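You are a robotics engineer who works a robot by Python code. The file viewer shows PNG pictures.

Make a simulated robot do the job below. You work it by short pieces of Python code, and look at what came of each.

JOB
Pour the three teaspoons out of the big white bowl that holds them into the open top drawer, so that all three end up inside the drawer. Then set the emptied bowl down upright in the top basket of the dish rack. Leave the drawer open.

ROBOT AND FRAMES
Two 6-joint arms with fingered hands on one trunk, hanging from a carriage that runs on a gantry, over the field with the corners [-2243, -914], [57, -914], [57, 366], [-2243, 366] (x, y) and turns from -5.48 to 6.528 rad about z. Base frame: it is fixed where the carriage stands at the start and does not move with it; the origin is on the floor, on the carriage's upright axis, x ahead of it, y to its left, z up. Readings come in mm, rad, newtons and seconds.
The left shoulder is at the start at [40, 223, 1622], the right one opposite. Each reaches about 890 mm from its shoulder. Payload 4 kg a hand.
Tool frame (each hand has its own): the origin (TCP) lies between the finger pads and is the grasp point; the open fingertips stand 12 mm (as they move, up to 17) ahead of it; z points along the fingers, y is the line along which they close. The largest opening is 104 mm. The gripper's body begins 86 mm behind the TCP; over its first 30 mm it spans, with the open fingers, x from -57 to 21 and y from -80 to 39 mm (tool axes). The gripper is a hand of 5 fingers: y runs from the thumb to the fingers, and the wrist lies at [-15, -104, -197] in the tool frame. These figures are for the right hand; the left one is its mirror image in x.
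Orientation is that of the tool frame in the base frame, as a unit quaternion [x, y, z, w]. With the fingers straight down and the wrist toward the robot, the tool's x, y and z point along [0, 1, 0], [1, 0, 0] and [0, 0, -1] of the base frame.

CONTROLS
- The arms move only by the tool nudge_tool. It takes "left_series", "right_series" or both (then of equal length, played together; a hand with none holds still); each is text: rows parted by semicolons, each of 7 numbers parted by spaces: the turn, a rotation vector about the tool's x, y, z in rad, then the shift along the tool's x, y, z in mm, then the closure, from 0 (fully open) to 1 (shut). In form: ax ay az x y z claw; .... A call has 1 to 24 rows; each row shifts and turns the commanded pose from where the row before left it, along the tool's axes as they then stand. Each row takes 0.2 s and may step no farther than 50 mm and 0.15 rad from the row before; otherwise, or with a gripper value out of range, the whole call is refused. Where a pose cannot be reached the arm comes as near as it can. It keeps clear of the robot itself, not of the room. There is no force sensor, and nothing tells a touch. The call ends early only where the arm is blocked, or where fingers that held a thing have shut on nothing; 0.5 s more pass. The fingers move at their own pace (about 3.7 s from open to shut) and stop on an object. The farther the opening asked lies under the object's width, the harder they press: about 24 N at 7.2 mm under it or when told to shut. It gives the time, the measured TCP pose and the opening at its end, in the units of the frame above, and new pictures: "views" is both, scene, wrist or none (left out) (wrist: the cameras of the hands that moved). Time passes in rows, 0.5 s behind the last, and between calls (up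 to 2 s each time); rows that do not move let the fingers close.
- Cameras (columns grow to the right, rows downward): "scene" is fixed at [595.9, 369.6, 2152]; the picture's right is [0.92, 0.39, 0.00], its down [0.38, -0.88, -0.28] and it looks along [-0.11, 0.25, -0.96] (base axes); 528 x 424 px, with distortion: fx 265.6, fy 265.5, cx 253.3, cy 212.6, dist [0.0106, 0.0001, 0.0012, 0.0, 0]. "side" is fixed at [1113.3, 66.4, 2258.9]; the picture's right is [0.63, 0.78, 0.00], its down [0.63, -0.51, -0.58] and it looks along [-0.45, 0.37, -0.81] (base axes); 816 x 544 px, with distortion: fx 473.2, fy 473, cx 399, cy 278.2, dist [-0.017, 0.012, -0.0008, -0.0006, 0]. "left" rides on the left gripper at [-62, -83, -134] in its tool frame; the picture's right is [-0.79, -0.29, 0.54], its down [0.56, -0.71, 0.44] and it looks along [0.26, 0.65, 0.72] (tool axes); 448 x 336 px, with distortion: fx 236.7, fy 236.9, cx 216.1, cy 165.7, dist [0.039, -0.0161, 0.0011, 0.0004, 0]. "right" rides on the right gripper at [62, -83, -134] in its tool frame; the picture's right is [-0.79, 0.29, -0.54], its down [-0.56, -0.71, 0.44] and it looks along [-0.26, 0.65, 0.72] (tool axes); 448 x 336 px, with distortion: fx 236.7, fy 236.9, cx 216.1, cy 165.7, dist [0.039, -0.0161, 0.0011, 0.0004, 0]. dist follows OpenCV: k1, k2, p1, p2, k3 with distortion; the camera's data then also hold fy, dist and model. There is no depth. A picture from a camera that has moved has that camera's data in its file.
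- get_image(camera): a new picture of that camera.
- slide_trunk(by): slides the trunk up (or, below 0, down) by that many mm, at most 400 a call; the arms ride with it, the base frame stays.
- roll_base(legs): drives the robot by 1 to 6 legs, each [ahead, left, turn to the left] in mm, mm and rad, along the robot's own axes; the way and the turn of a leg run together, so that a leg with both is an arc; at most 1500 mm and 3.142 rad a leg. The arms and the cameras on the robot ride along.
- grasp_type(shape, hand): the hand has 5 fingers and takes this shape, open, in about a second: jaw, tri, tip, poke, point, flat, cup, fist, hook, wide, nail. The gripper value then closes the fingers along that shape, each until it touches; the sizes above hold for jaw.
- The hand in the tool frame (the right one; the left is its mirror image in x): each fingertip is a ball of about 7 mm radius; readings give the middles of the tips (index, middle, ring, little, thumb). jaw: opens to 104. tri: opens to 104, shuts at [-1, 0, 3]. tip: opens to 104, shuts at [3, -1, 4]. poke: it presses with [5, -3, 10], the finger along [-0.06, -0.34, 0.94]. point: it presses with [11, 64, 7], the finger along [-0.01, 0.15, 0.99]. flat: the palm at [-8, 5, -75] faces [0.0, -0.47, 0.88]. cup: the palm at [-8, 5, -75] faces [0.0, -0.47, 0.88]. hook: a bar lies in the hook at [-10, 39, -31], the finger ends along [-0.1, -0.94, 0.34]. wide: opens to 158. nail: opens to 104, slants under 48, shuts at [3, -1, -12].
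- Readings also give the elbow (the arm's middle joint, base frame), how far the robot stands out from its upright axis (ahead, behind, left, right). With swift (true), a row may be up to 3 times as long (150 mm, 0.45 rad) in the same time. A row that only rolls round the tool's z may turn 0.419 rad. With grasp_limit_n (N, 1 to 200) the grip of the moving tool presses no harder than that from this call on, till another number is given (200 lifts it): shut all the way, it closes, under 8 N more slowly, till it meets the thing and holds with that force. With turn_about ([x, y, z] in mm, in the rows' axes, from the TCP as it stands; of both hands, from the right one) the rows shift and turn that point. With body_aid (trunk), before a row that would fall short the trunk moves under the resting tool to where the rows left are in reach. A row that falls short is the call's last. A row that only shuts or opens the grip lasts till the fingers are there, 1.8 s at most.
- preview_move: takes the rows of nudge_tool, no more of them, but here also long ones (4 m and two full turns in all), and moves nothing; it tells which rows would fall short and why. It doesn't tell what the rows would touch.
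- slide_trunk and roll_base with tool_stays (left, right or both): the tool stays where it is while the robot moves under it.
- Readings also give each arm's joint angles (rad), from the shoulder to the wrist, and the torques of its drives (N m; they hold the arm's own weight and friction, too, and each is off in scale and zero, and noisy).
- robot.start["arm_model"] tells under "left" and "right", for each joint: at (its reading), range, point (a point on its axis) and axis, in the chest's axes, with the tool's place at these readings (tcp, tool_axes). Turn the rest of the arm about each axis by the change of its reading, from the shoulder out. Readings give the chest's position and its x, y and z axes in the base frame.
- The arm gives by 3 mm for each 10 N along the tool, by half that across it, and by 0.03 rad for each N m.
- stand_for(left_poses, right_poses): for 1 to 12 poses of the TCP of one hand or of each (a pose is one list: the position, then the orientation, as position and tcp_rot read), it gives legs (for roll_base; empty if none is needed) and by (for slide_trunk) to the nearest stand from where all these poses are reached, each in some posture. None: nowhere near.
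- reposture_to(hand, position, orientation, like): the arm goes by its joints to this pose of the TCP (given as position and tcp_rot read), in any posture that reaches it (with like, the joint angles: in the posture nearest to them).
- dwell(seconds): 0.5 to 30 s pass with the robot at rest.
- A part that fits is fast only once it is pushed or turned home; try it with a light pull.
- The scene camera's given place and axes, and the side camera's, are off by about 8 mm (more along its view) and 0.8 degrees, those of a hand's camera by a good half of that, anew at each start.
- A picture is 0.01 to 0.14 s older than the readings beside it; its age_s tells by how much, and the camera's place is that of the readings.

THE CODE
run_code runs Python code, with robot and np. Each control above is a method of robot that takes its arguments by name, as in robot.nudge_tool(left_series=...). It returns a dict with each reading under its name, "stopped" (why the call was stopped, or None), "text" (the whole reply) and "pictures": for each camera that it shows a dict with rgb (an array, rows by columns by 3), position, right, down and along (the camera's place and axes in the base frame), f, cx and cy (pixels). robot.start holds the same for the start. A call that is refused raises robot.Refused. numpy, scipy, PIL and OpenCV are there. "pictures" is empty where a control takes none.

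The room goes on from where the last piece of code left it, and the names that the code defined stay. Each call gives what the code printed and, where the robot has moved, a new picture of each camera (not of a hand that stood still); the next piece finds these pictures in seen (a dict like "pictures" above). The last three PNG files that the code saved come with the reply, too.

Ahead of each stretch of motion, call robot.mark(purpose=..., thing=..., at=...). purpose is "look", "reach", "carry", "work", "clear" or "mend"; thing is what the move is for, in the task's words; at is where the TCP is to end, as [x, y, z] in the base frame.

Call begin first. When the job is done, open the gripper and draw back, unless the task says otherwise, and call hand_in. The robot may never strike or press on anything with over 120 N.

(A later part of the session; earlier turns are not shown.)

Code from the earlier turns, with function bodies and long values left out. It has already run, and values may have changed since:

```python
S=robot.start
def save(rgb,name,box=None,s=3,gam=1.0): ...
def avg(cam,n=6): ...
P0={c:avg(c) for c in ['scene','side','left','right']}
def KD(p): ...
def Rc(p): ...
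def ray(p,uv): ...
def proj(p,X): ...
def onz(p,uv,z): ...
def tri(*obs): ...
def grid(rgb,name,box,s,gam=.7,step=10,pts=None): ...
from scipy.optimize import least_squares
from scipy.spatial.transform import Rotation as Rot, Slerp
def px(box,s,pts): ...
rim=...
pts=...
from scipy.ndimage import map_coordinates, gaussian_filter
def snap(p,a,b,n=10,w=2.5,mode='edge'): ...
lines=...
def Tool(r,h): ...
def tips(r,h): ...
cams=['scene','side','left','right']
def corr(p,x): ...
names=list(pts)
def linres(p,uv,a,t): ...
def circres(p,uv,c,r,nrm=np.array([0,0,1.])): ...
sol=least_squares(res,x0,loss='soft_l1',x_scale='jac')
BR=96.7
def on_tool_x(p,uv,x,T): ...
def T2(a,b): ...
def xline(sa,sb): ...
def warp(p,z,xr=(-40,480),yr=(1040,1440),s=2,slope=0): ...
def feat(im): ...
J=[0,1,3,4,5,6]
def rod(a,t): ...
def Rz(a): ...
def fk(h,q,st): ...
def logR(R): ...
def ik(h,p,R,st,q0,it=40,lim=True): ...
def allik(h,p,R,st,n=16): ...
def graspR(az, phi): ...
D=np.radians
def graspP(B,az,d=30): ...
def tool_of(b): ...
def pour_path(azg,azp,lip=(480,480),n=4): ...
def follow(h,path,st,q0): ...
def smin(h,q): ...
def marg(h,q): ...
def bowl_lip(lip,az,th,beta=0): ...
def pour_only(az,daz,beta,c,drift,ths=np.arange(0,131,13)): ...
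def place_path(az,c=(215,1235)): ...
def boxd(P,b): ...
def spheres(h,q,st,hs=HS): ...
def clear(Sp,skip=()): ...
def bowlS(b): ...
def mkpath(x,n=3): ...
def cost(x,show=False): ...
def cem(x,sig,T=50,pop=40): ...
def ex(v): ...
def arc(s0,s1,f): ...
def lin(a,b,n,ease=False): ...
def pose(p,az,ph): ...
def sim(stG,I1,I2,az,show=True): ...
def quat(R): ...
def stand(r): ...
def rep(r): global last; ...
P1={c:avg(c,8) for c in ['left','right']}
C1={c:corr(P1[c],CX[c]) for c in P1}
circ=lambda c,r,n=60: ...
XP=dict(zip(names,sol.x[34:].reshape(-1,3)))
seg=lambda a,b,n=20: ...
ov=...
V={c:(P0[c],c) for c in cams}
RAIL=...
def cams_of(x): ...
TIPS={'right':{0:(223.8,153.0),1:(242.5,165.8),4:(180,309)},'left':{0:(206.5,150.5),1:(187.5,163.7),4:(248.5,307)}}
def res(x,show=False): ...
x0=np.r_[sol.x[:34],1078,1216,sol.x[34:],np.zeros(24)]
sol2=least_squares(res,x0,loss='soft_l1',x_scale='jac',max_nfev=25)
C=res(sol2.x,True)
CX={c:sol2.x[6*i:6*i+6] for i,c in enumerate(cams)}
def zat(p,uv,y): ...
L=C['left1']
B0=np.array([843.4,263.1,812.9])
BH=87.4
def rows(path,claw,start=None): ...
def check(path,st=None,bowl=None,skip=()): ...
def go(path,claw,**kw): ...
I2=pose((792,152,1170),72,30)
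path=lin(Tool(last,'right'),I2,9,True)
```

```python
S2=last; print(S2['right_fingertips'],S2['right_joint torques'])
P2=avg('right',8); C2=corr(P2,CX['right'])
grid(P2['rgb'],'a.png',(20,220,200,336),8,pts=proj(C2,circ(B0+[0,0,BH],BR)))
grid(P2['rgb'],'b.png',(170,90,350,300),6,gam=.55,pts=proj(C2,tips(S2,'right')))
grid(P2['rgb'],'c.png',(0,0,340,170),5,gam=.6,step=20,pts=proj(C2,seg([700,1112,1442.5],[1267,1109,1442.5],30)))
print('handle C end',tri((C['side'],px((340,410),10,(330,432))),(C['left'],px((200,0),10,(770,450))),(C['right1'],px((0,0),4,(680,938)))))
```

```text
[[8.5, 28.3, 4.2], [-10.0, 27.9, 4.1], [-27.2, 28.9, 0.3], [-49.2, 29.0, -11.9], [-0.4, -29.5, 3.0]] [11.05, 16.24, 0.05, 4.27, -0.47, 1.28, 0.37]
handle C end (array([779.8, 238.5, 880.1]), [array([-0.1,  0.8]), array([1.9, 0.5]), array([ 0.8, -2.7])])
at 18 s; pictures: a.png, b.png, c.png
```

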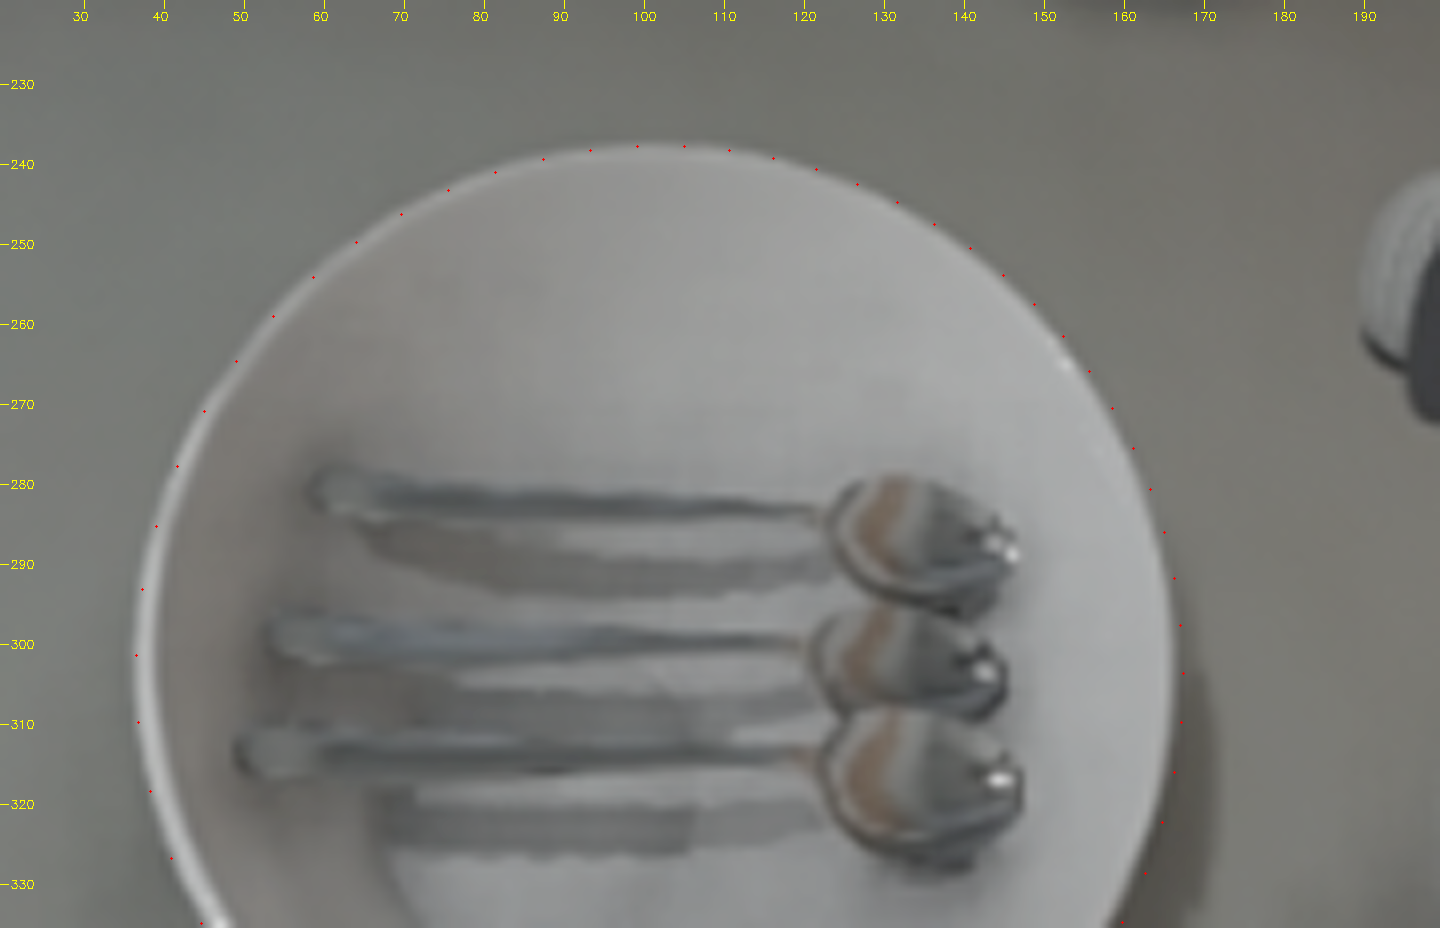

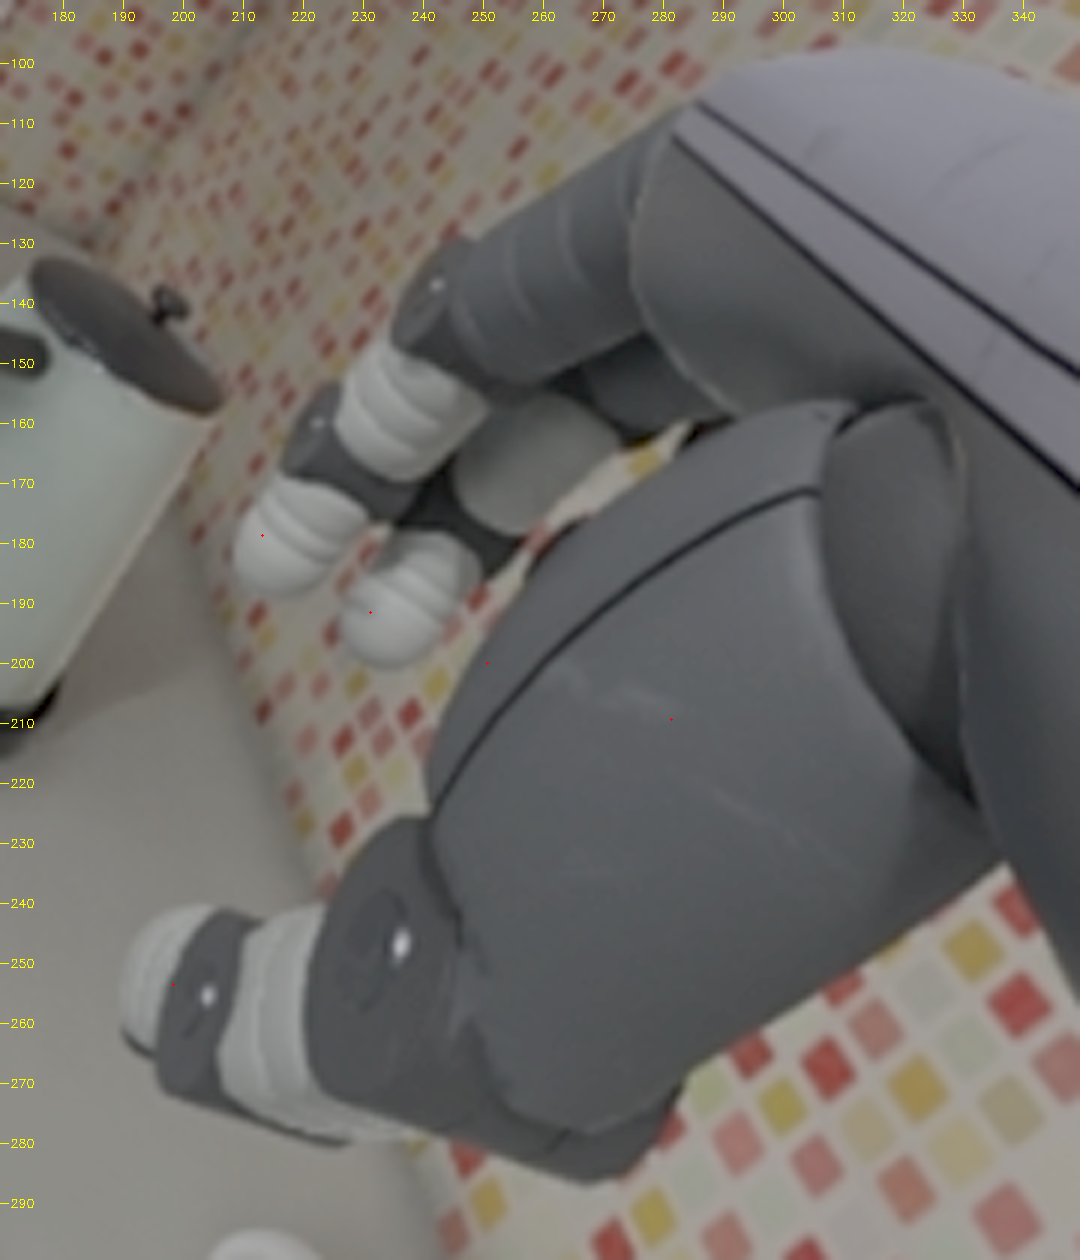

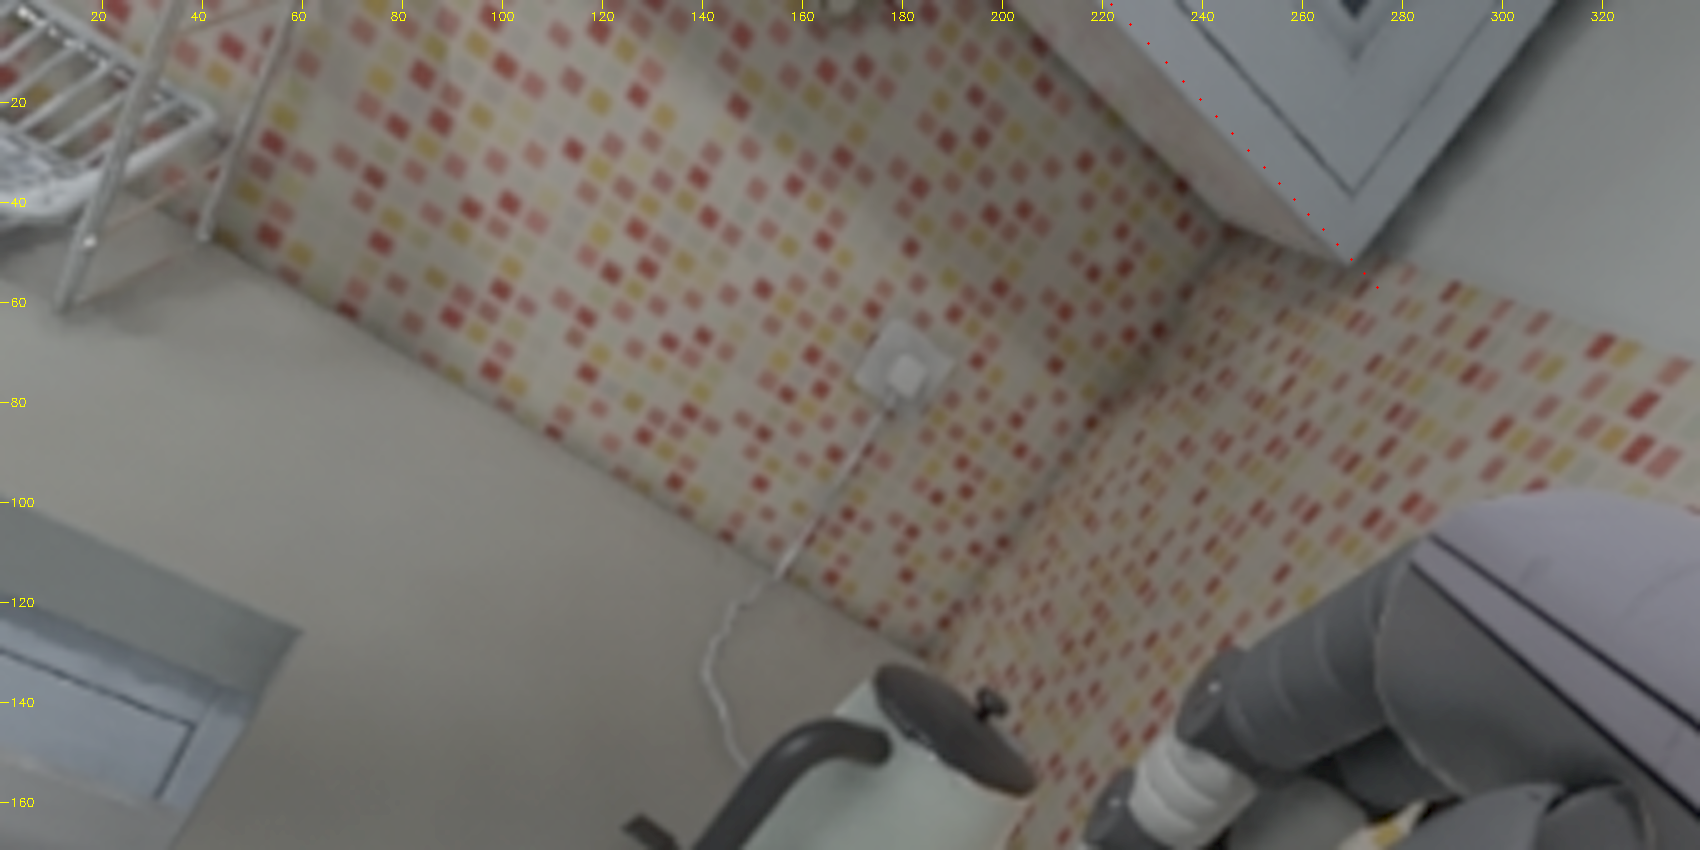

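```python
AZG=D(76); PHI=D(43); DEP=36
gR=graspR(AZG,PHI); gp=graspP(B0,AZG,DEP)+gR@[11,.6,0]; wdir=graspR(AZG,D(35))[:,2]
def bez(P,R0,R1,n,rot_end=.75,prof=None):
    P=np.array(P,float); from scipy.special import comb
    t=np.linspace(0,1,400); m=len(P)-1
    Cv=sum(comb(m,i)*(t**i*(1-t)**(m-i))[:,None]*P[i] for i in range(m+1))
    s=np.r_[0,np.cumsum(np.linalg.norm(np.diff(Cv,axis=0),axis=1))]; s/=s[-1]
    f=np.linspace(0,1,n+1)[1:]; f=f*f*(3-2*f) if prof is None else prof(f)
    sl=Slerp([0,1],Rot.from_matrix([R0,R1]))
    return [(np.array([np.interp(u,s,Cv[:,k]) for k in range(3)]),sl(min(1,u/rot_end)).as_matrix()) for u in f]
p0,R0=Tool(last,'right')
path=bez([p0,gp-130*wdir+[0,0,20],gp-90*wdir,gp-50*wdir,gp],R0,gR,16)
tp=np.array([[8,22,4],[-10,22,4],[-27,23,0],[-48,23,-12],[0,-23,3]])
def walld(X):
    r=np.linalg.norm(X[:,:2]-B0[:2],axis=1); h=X[:,2]-B0[2]; a=np.array([94.5,86]); w=np.array([-np.sin(D(36)),-np.cos(D(36))]); v=np.c_[r,h]-a
    return np.linalg.norm(v-np.outer((v@w).clip(0,80),w),axis=1)-9.5
print([walld(p+tp@R.T).min().round(0) for p,R in path],gp)
robot.mark(purpose='reach',thing='big white bowl',at=gp.round().tolist())
if check(path): r=go(path,np.minimum(.72,np.linspace(.64,1.2,16)))
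P3=avg('right',4); C3=corr(P3,CX['right']); print(last['right_fingertips'])
grid(P3['rgb'],'a.png',(0,0,448,336),3,step=20,pts=proj(C3,np.r_[circ(B0+[0,0,BH],BR,120),tips(last,'right')]))
grid(avg('side',4)['rgb'],'b.png',(300,410,460,544),7)
```

```text
[np.float64(249.0), np.float64(240.0), np.float64(225.0), np.float64(206.0), np.float64(183.0), np.float64(157.0), np.float64(131.0), np.float64(103.0), np.float64(76.0), np.float64(50.0), np.float64(27.0), np.float64(12.0), np.float64(12.0), np.float64(6.0), np.float64(5.0), np.float64(5.0)] [815.039 194.82  871.22 ]
ik True 16 q end [ 0.48  0.66  0.86  2.01 -0.96 -1.58] max dq 0.14 margin 0.74 q6max -0.64 step 29.3 0.03 clear (34.4, 'counter1') 
stopped: None | t 21.0 | pos [817.1, 196.9, 871.4] open 28.4 | q [0.496, 0.653, 0.0, 0.84, 2.014, -0.963, -1.595] | base [47.3, 78.1, 0.772] [50.1, 80.3, 1291.7] | left [27.3, 644.3, 752.9]
[[6.7, 23.0, 4.6], [-10.1, 21.8, 4.3], [-27.8, 21.6, -0.3], [-47.2, 22.9, -11.7], [-0.2, -23.5, 3.8]]
at 21 s; pictures: scene, right, side, a.png, b.png
```

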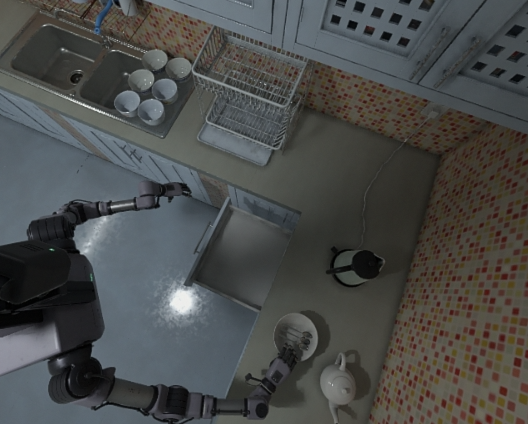

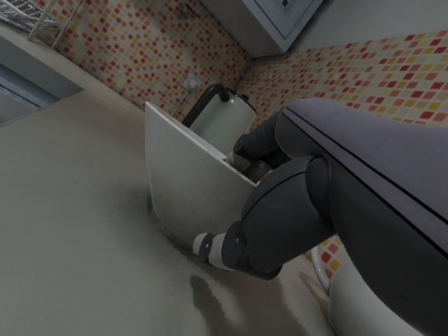

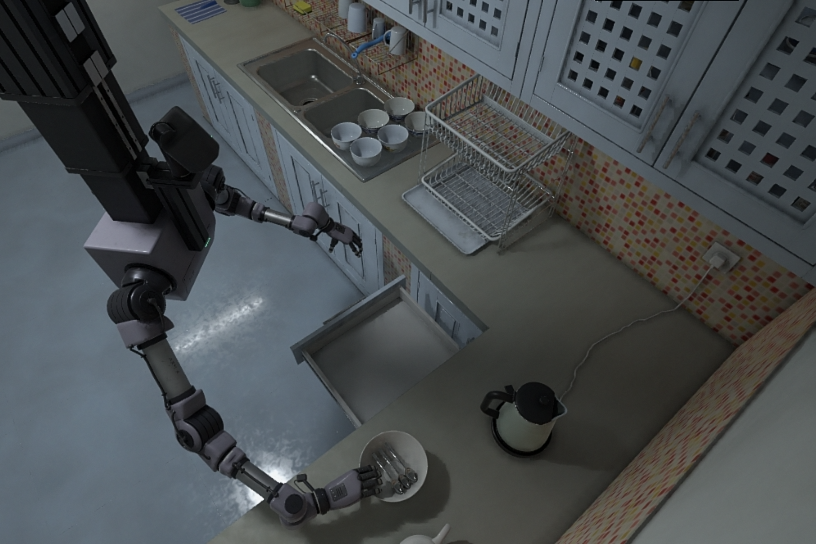

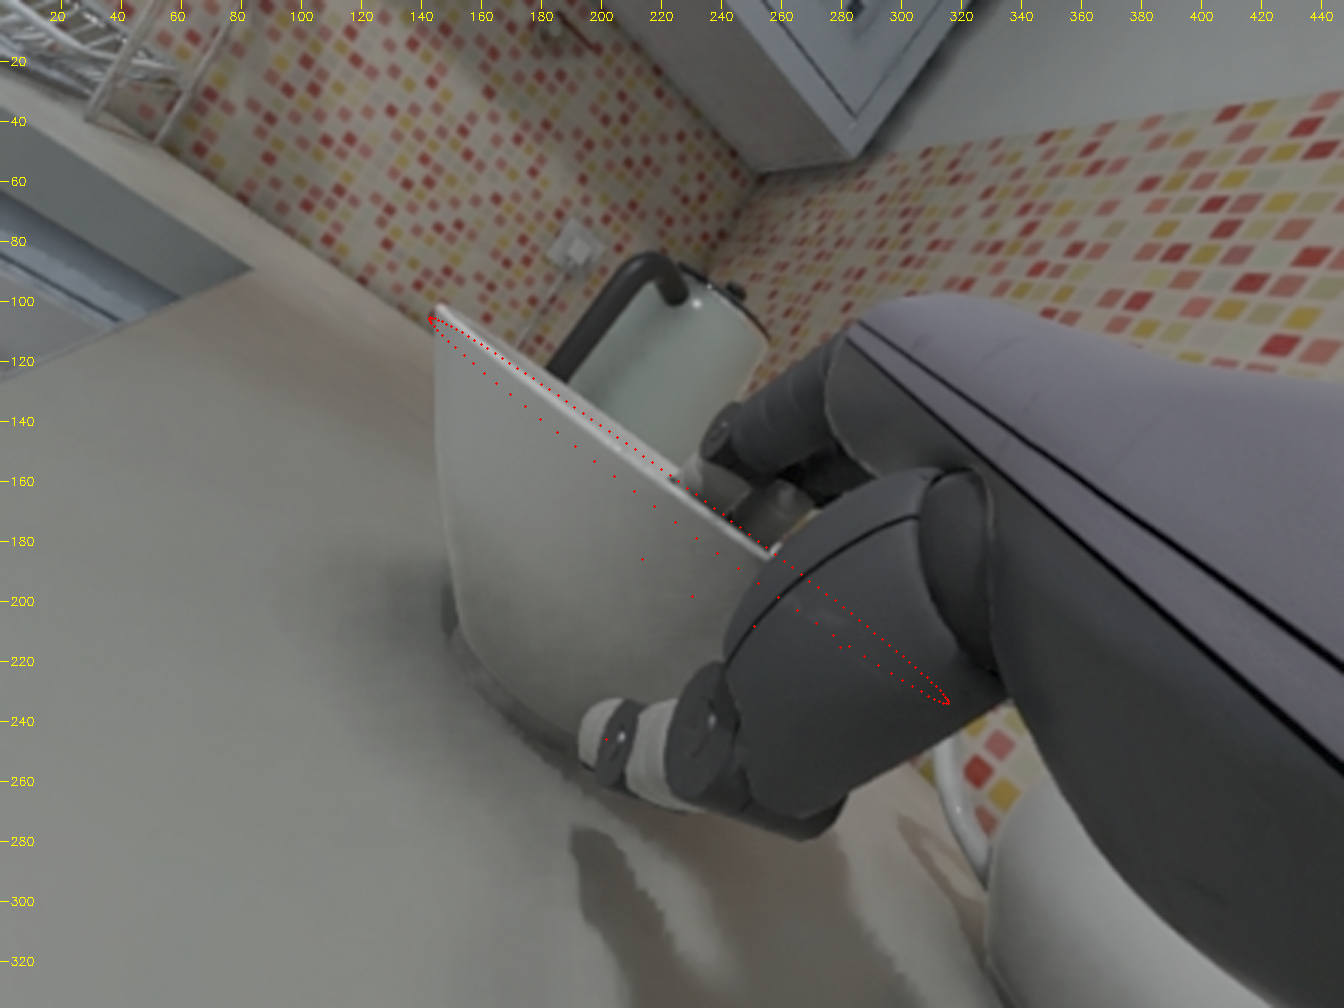

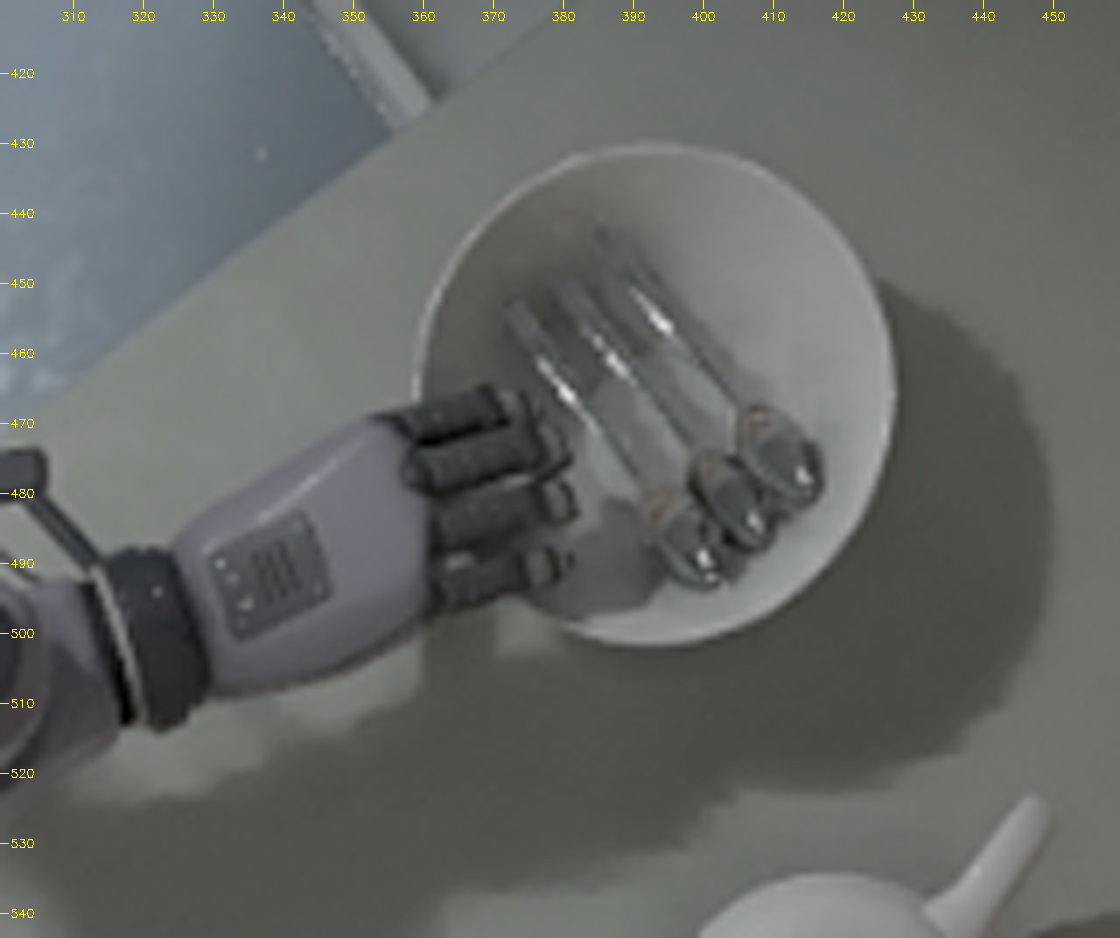

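```python
S3=last; print(S3['right_joint torques'])
r=robot.nudge_tool(right_series='0 0 0 0 0 0 1'); rep(r); print(r['right_fingertips'],r['right_joint torques'])
P4=avg('right',4); C4=corr(P4,CX['right']); S4=last
grid(P4['rgb'],'a.png',(120,70,320,300),5,step=20,pts=proj(C4,np.r_[circ(B0+[0,0,BH],BR,120),tips(last,'right')]))
grid(avg('side',4)['rgb'],'b.png',(300,410,460,544),7,pts=proj(C['side'],circ(B0+[0,0,BH],BR)))
```

```text
[13.92, 13.6, 0.13, 7.03, 0.37, 0.12, 0.51]
stopped: None | t 22.9 | pos [816.7, 197.3, 870.9] open 0.1 | q [0.497, 0.653, 0.0, 0.838, 2.012, -0.965, -1.599] | base [47.3, 78.1, 0.772] [50.0, 80.4, 1291.7] | left [26.9, 644.4, 753.0]
[[6.0, 5.7, 3.9], [-10.0, 5.1, 2.9], [-27.5, 7.4, -0.3], [-46.4, 17.4, -11.3], [0.2, -7.7, 2.9]] [14.19, 14.21, 0.07, 6.47, 0.4, 0.22, 0.48]
at 23 s; pictures: scene, right, side, a.png, b.png
```

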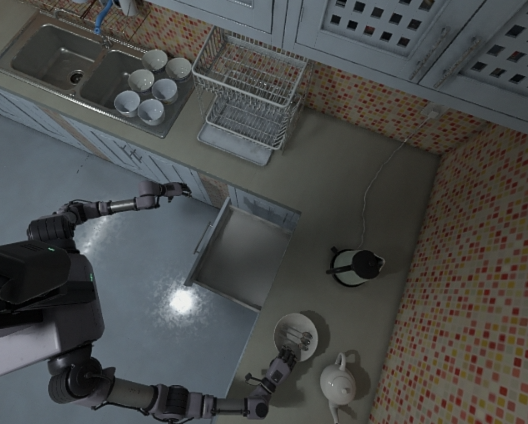

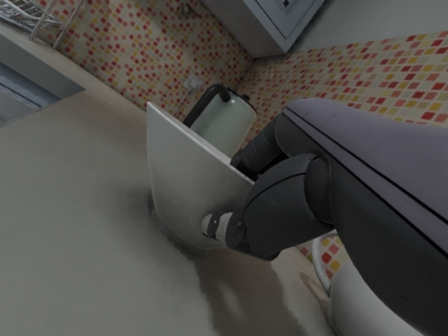

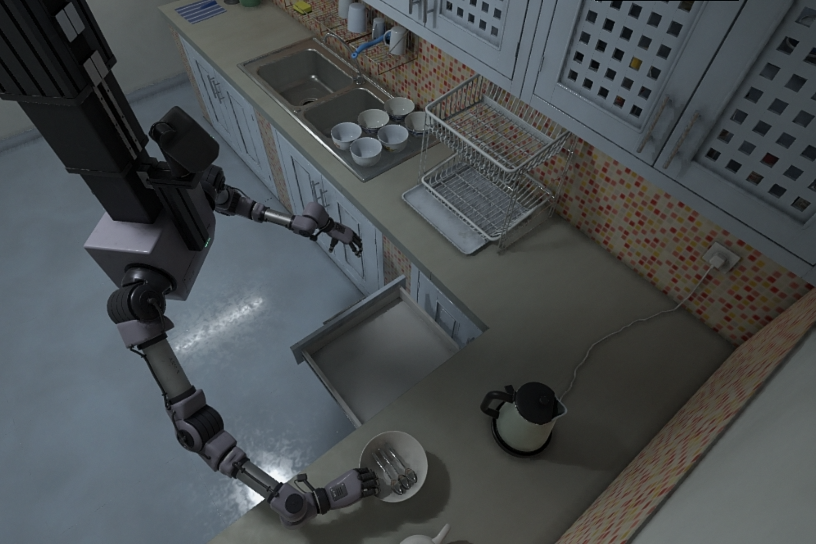

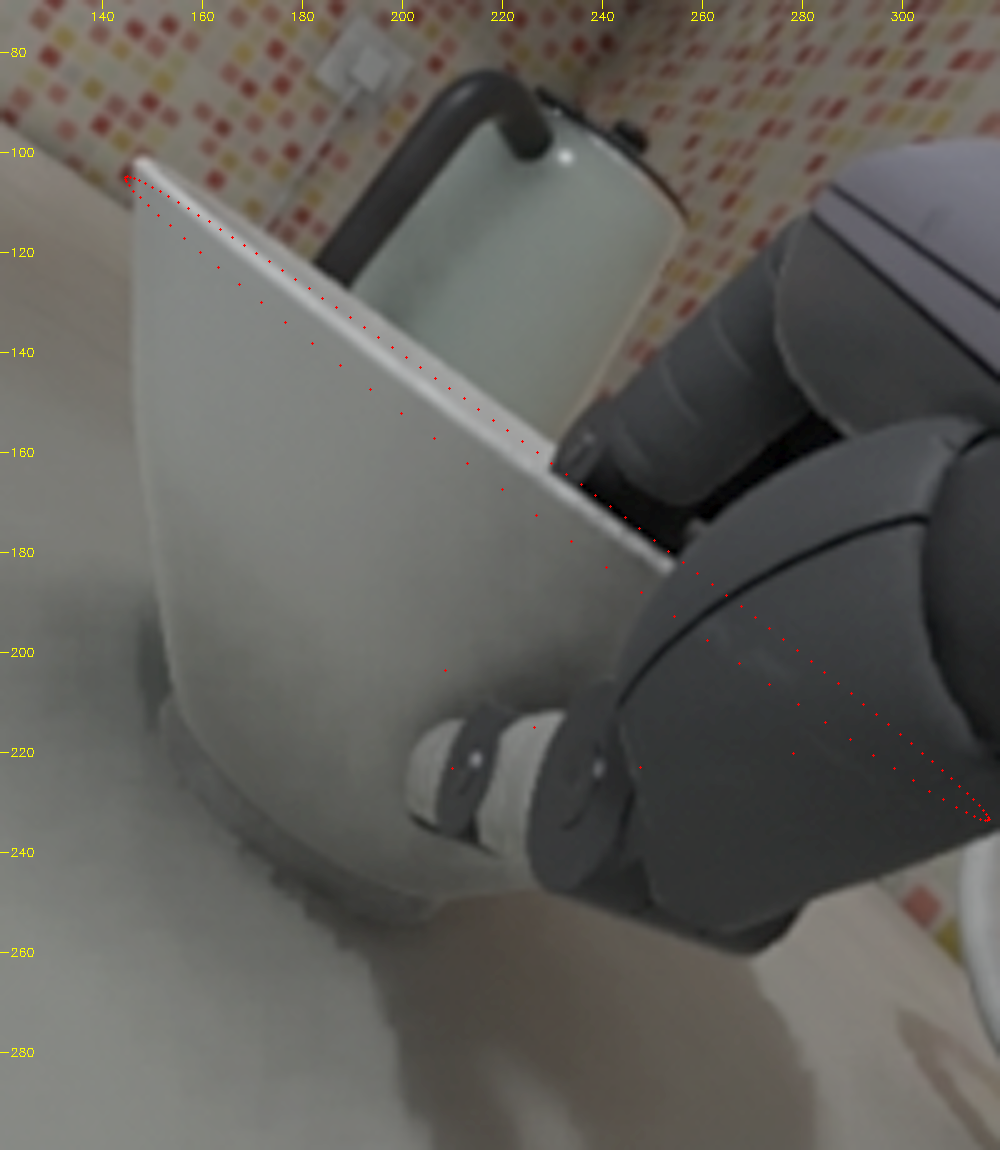

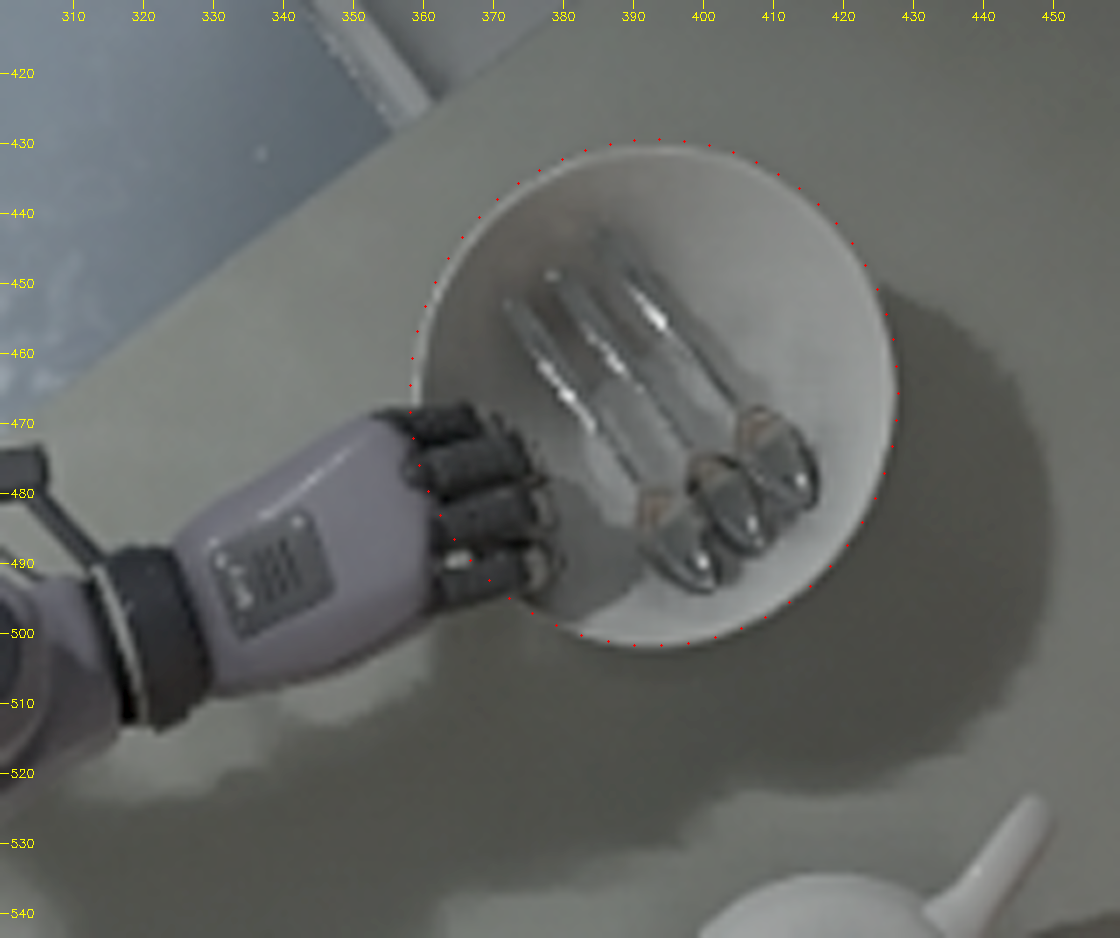

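```python
pg,Rg=Tool(S4,'right')
Bg=(B0+[.7,-1,0],Rz(AZG)); REL0=(Rg.T@(Bg[0]-pg),Rg.T@Bg[1])
robot.mark(purpose='carry',thing='big white bowl with the teaspoons',at=[590,470,910])
path=lin((pg,Rg),(pg+[-4,0,50],Rg),8,True)
if check(path): r=go(path,1); print(r['right_fingertips'],r['right_joint torques'])
P5=avg('right',4); C5=corr(P5,CX['right']); S5=last
def bowl_now(rel,r=None):
    p,R=Tool(last if r is None else r,'right'); return p+R@rel[0],R@rel[1]
def rimpts(b,n=90): return b[0]+circ([0,0,BH],BR,n)@b[1].T
grid(P5['rgb'],'a.png',(80,70,320,320),5,step=20,pts=proj(C5,rimpts(bowl_now(REL0))))
Sd=avg('side',4)
grid(Sd['rgb'],'b.png',(300,410,460,544),7,pts=proj(C['side'],rimpts(bowl_now(REL0))))
```

```text
ik True 8 q end [ 0.39  0.72  1.12  1.98 -0.87 -1.38] max dq 0.06 margin 0.81 q6max -0.87 step 9.2 0.0 clear (36.1, 'counter1') 
stopped: None | t 25.0 | pos [812.0, 196.5, 921.8] open 0.1 | q [0.386, 0.726, 0.0, 1.127, 1.974, -0.862, -1.367] | base [47.3, 78.1, 0.772] [49.7, 80.1, 1291.7] | left [27.7, 643.6, 753.4]
[[6.0, 5.7, 3.9], [-10.3, 5.4, 4.3], [-26.4, 8.1, 0.3], [-46.4, 17.4, -11.3], [1.5, -8.1, 4.2]] [15.99, 16.1, -0.05, 8.57, 1.11, 0.72, 0.44]
at 25 s; pictures: scene, right, side, a.png, b.png
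```

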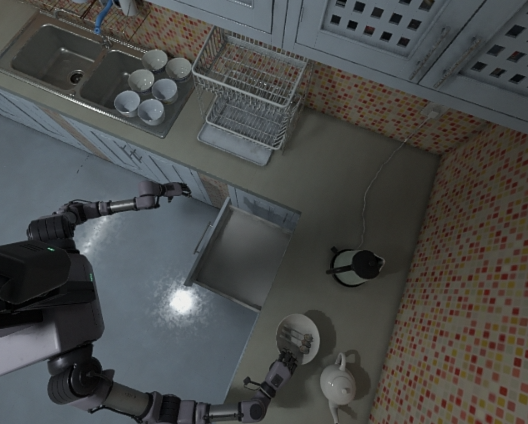

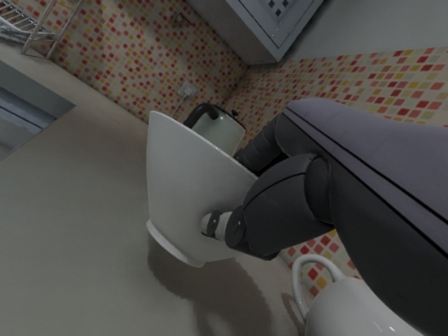

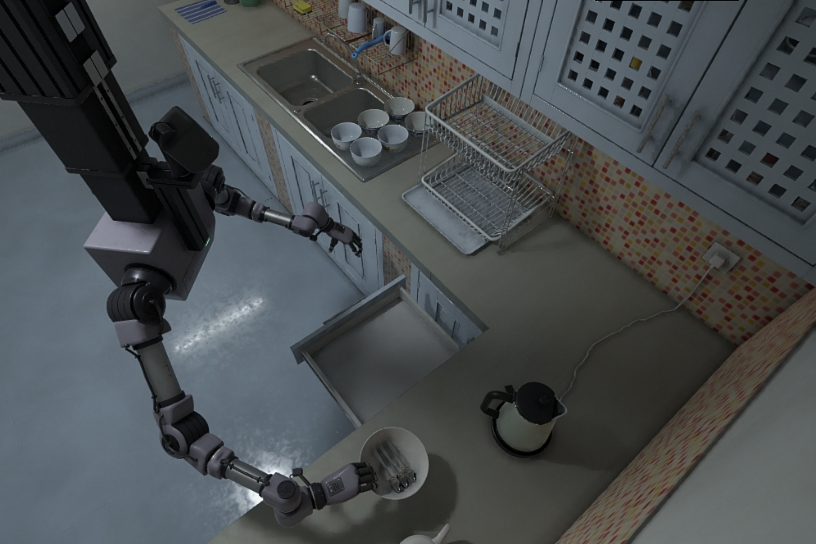

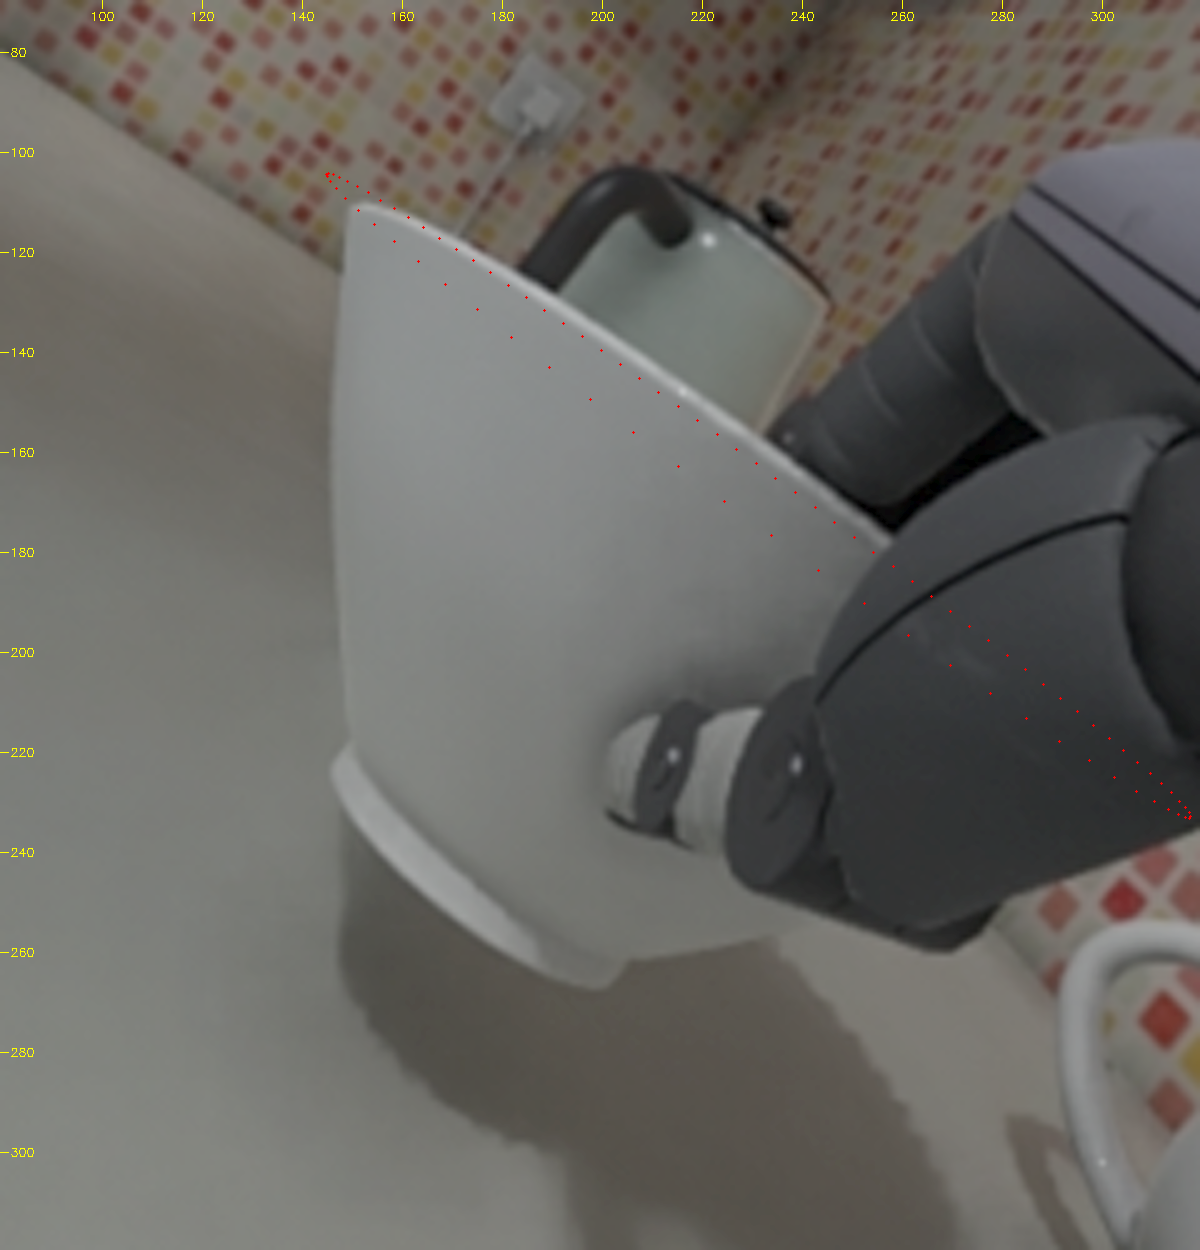

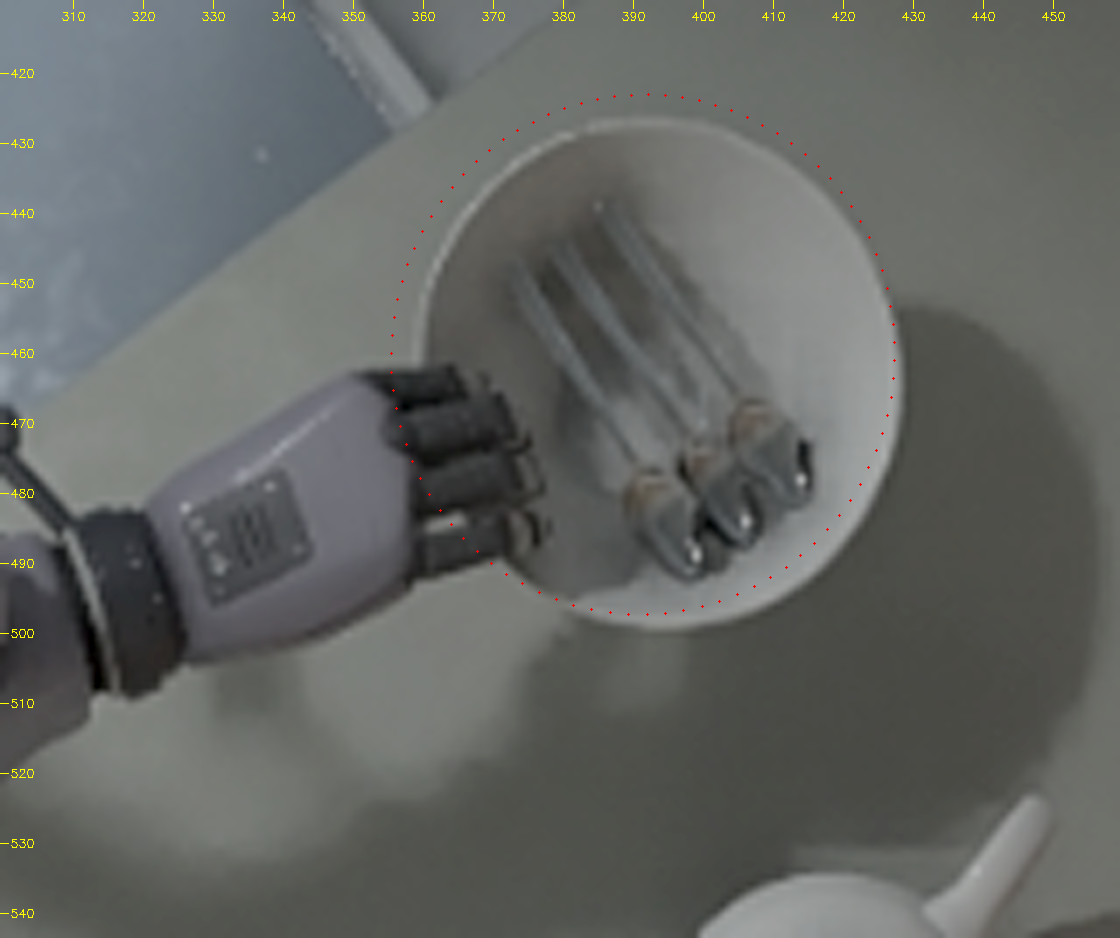

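```python
def snap_curve(p,uv,w=2.5):
    # snap points of an open polyline to the nearest strong edge
    uv=np.array(uv,float); T=np.gradient(uv,axis=0); T/=np.linalg.norm(T,axis=1)[:,None]; out=[]
    im=p['rgb'].astype(float); s=np.arange(-w-1,w+1.01,.1)
    for c,t in zip(uv,T):
        nr=np.array([-t[1],t[0]]); prof=0
        for k in (-1,0,1):
            q=c+k*t+s[:,None]*nr; prof=prof+np.stack([map_coordinates(im[...,ch],[q[:,1],q[:,0]],order=1,mode='nearest') for ch in range(3)],1)
        g=gaussian_filter(np.linalg.norm(np.gradient(prof,axis=0),axis=1),4)[10:-10]; out.append(c+s[10:-10][np.argmax(g)]*nr)
    return np.array(out)
def curve_d(p,X,uv):
    A=proj(p,X); a=A[:-1];d=A[1:]-a
    v=uv[:,None]-a[None]; t=((v*d).sum(2)/(d*d).sum(1)).clip(0,1); e=v-t[...,None]*d; n=np.linalg.norm(e,axis=2); i=n.argmin(1); k=np.arange(len(uv))
    return n[k,i]*np.sign(e[k,i,0]*d[i,1]-e[k,i,1]*d[i,0])
def fit_rel(obs,r,rel_init,rf=None):
    def mk(x): dR=Rot.from_rotvec(x[:3]).as_matrix(); return dR@REL0[0]+x[3:6],dR@REL0[1]
    def f(x):
        b=bowl_now(mk(x),r); out=list(x[3:6]/3)+[(x[6]-(rf or 38))/(.2 if rf else 5)]
        for p,kind,uv in obs:
            X=circ([0,0,BH],BR,181) if kind=='rim' else circ([0,0,0],x[6],181)
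            out+=list(curve_d(p,b[0]+X@b[1].T,uv)/.7)
        return out
    x0=np.r_[logR(rel_init[1]@REL0[1].T),0,0,0,rf or 38]
    s=least_squares(f,x0,loss='soft_l1',x_scale=[.01]*3+[1]*4); rel=mk(s.x); b=bowl_now(rel,r)
    print('turn in hand (deg, tool)',np.degrees(s.x[:3]).round(1),'shift',s.x[3:6].round(1),'foot r',s.x[6].round(1),'rms',np.std(s.fun[4:]).round(2),'| foot',b[0].round(1),'up',b[1][:,2].round(3),'tilt',np.degrees(np.arccos(b[1][2,2])).round(1))
    return rel
obs=[(C5,'rim',px((80,70),5,[(362,203),(410,213),(470,240),(560,290),(660,360),(770,440),(880,525)])),
     (C5,'foot',px((80,70),5,[(331,772),(345,812),(385,860),(440,912),(500,955),(555,981),(597,989)])),
     (C['side'],'rim',px((300,410),7,[(422,340),(435,265),(480,190),(560,133),(650,117),(750,138),(840,205),(890,295),(905,380),(885,485),(830,565),(750,616),(670,631),(590,617)]))]
REL1=fit_rel(obs,S5,(None,rod([1,0,0],D(10))@REL0[1]))
b=bowl_now(REL1)
grid(P5['rgb'],'a.png',(80,70,320,320),4,step=20,pts=proj(C5,np.r_[rimpts(b),b[0]+circ([0,0,0],38)@b[1].T]))
P5b=avg('right',2); print(np.abs(P5b['rgb'].astype(int)-P5['rgb'])[100:270,140:260].mean(), robot.get_image(camera='right')['clock'])
```

```text
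turn in hand (deg, tool) [10.   0.7  5.2] shift [-0.4  5.4 -0.6] foot r 32.8 rms 0.89 | foot [836.9 253.4 856.1] up [0.119 0.146 0.982] tilt 10.8
Traceback (most recent call last):
  File "code32", line 33, in <module>
    P5b=avg('right',2); print(np.abs(P5b['rgb'].astype(int)-P5['rgb'])[100:270,140:260].mean(), robot.get_image(camera='right')['clock'])
                                                                                                ~~~~~~~~~~~~~~~~~~~~~~~~~~~~~~~^^^^^^^^^
KeyError: 'clock'
at 25 s; pictures: a.png
```

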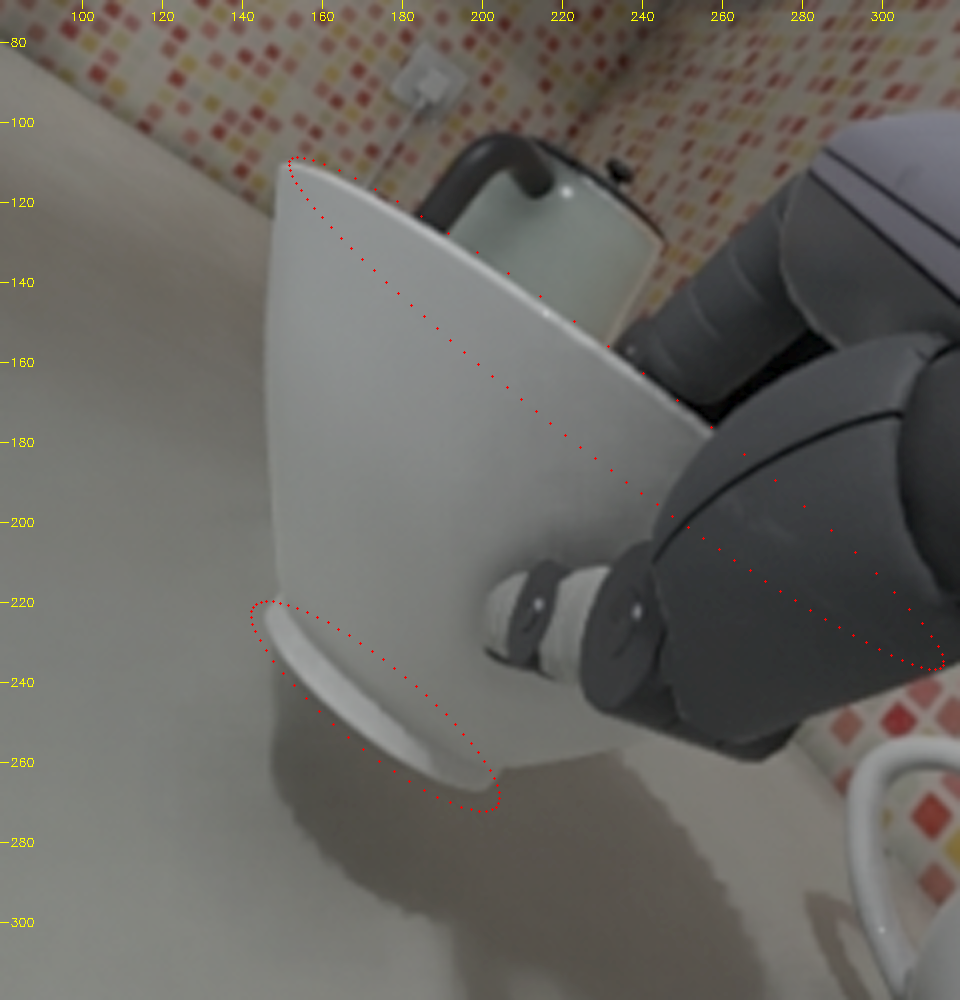

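```python
V['right2']=(P2,'right'); V['right3']=(P3,'right')
rim['right2']=px((20,220),8,[(650,141),(800,162),(950,225),(1060,340),(1140,480),(1175,650),(1160,800),(1105,915),(500,165),(350,243),(230,370),(160,510),(135,660),(160,820),(205,920)])
lines['L4']['right2']=snap(P2,(222,3),(267,50),5,1.5)
pts['cc']['right2']=px((0,0),5,(303,631)); pts['kettle']['right2']=px((0,0),5,(993,703)); pts['plug']['right2']=px((0,0),5,(906,375)); pts['foot']['right2']=px((0,0),5,(62,309))
pts['cc']['right3']=px((0,0),3,(254,268)); pts['plug']['right3']=px((0,0),3,(580,250)); pts['foot']['right3']=px((0,0),3,(88,121))
lines['L1']['right3']=snap(P3,(5,124.5),(78,91.5),6,1.5); lines['L2']['right3']=snap(P3,(5,38),(78,85),6,2)
rimE={'right3':px((0,0),3,[(435,307),(560,375),(660,455),(520,375),(620,449),(720,521),(760,551)])}
footE={'right3':px((0,0),3,[(447,655),(452,678),(480,708),(520,739),(560,765),(575,771)])}
_res=res
def res3(x):
    r=list(_res(x)); C_=cams_of(x); bx,by,bz,br=x[24:28]; Zc=x[30]
    p=C_['right3']; uv=rimE['right3']
    a0=np.arctan2(p['position'][1]-by,p['position'][0]-bx); dd=np.hypot(p['position'][1]-by,p['position'][0]-bx); ha=np.arccos(br/dd)
    arcp=lambda a,b,r_,z: np.c_[bx+r_*np.cos(np.linspace(a,b,40)),by+r_*np.sin(np.linspace(a,b,40)),np.full(40,z)]
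    r+=list(curve_d(p,arcp(a0+ha,a0+2*np.pi-ha,br-1.5,bz+1.5),uv[1:3])/.7)+list(curve_d(p,arcp(a0-ha,a0+ha,br,bz+.5),uv[3:])/.7)
    r+=list(curve_d(p,arcp(a0-1.6,a0+1.6,33,Zc),footE['right3'][1:])/1.2)
    for i,uv in {0:(216,181),1:(233.5,192.5),4:(199.5,252)}.items(): r+=list((proj(C_['right2'],tips(S2,'right')[i])-uv)/2)
    return np.array(r)
sol3=least_squares(res3,np.r_[sol2.x,np.zeros(12)],loss='soft_l1',x_scale='jac',max_nfev=18)
C=res(sol3.x,True); print(sol3.x[:24].reshape(4,6).round(4)); print(sol3.x[24:36].round(4),sol3.cost); print(sol3.x[-36:].reshape(-1,6))
grid(P3['rgb'],'a.png',(120,70,320,300),5,step=20,pts=proj(C['right3'],np.r_[circ(sol3.x[24:27],sol3.x[27],120),circ([*sol3.x[24:26],sol3.x[30]],33)]))
P5b=avg('right',2); print('creep diff',np.abs(P5b['rgb'].astype(int)-P5['rgb'])[100:270,140:260].mean())
```

```text
knob [1070.6  164.7  961.4] 0.4
spout [1088.9   42.6  933.5] 0.7
spA [889.7 287.1 879.3] 0.5
spB [889.8 262.3 873.1] 0.2
spC [889.2 236.8 880.7] 0.5
cc [672.2 821.  814.6] 0.4
df1 [265.3 247.3 748.7] 0.0
df2 [269.3 764.4 749.3] 1.1
dfloor1 [297.3 289.3 663. ] 0.1
dfloor2 [299.2 717.8 662.7] 0.0
dtop1 [294.7 275.2 731.1] 0.5
door1 [ 334.  1106.5 1484.6] 0.2
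door2 [ 415.4 1108.4 1483.5] 0.2
rackFL [  10.  1075.2 1223.4] 0.0
rackFR [ 424.6 1079.5 1220.8] 0.2
lowFL [  14.  1071.7  888.1] 0.1
lowFR [ 424.9 1075.2  880.7] 0.6
trayFL [-11.  981.9 828.4] 0.2
trayFR [391.3 980.4 833. ] 0.3
foot [ 458.  1088.2  817.8] 0.8
kettle [ 993.1  654.3 1054.5] 0.8
plug [1034.6 1402.6 1096.3] 0.4
wallc [1261.2 1432.9  809.6] 1.0
sinkc [-194.6  916.7  816.7] 0.3
door3 [ 805.  1107.5 1484.6] 0.3
brush [-567.  1159.2 1148.7] 0.1
camR [ 530.3   97.8 1192. ] 0.2
camL [ 289.2  357.6 1231.8] 0.3
plateR [ 614.2   14.  1166.9] 0.1
plateL [ 371.3  439.7 1203.2] 0.4
[[ 0.005 -0.001  0.009 -2.303 -2.486  8.974]
 [-0.001  0.     0.006 -5.125  1.658 -4.798]
 [ 0.001 -0.004  0.003  1.437 -0.045  3.395]
 [ 0.001  0.    -0.002 -0.149  1.167 -2.29 ]]
[ 840.757  262.528  902.48    96.035  670.136  825.961  814.372 1114.555 1438.439   -0.004 1071.799 1222.415] 57.552212675284025
[[ 0.001 -0.    -0.    -0.249  0.063  0.302]
 [-0.001  0.     0.001  0.992 -0.032  0.183]
 [-0.    -0.     0.001  0.487 -0.07  -0.12 ]
 [-0.     0.001 -0.001 -0.182 -0.228 -0.174]
 [ 0.001 -0.002  0.    -0.206 -0.68  -1.036]
 [ 0.     0.    -0.    -0.431  1.95   0.766]]
creep diff 2.1205882352941177
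at 25 s; pictures: a.png
```

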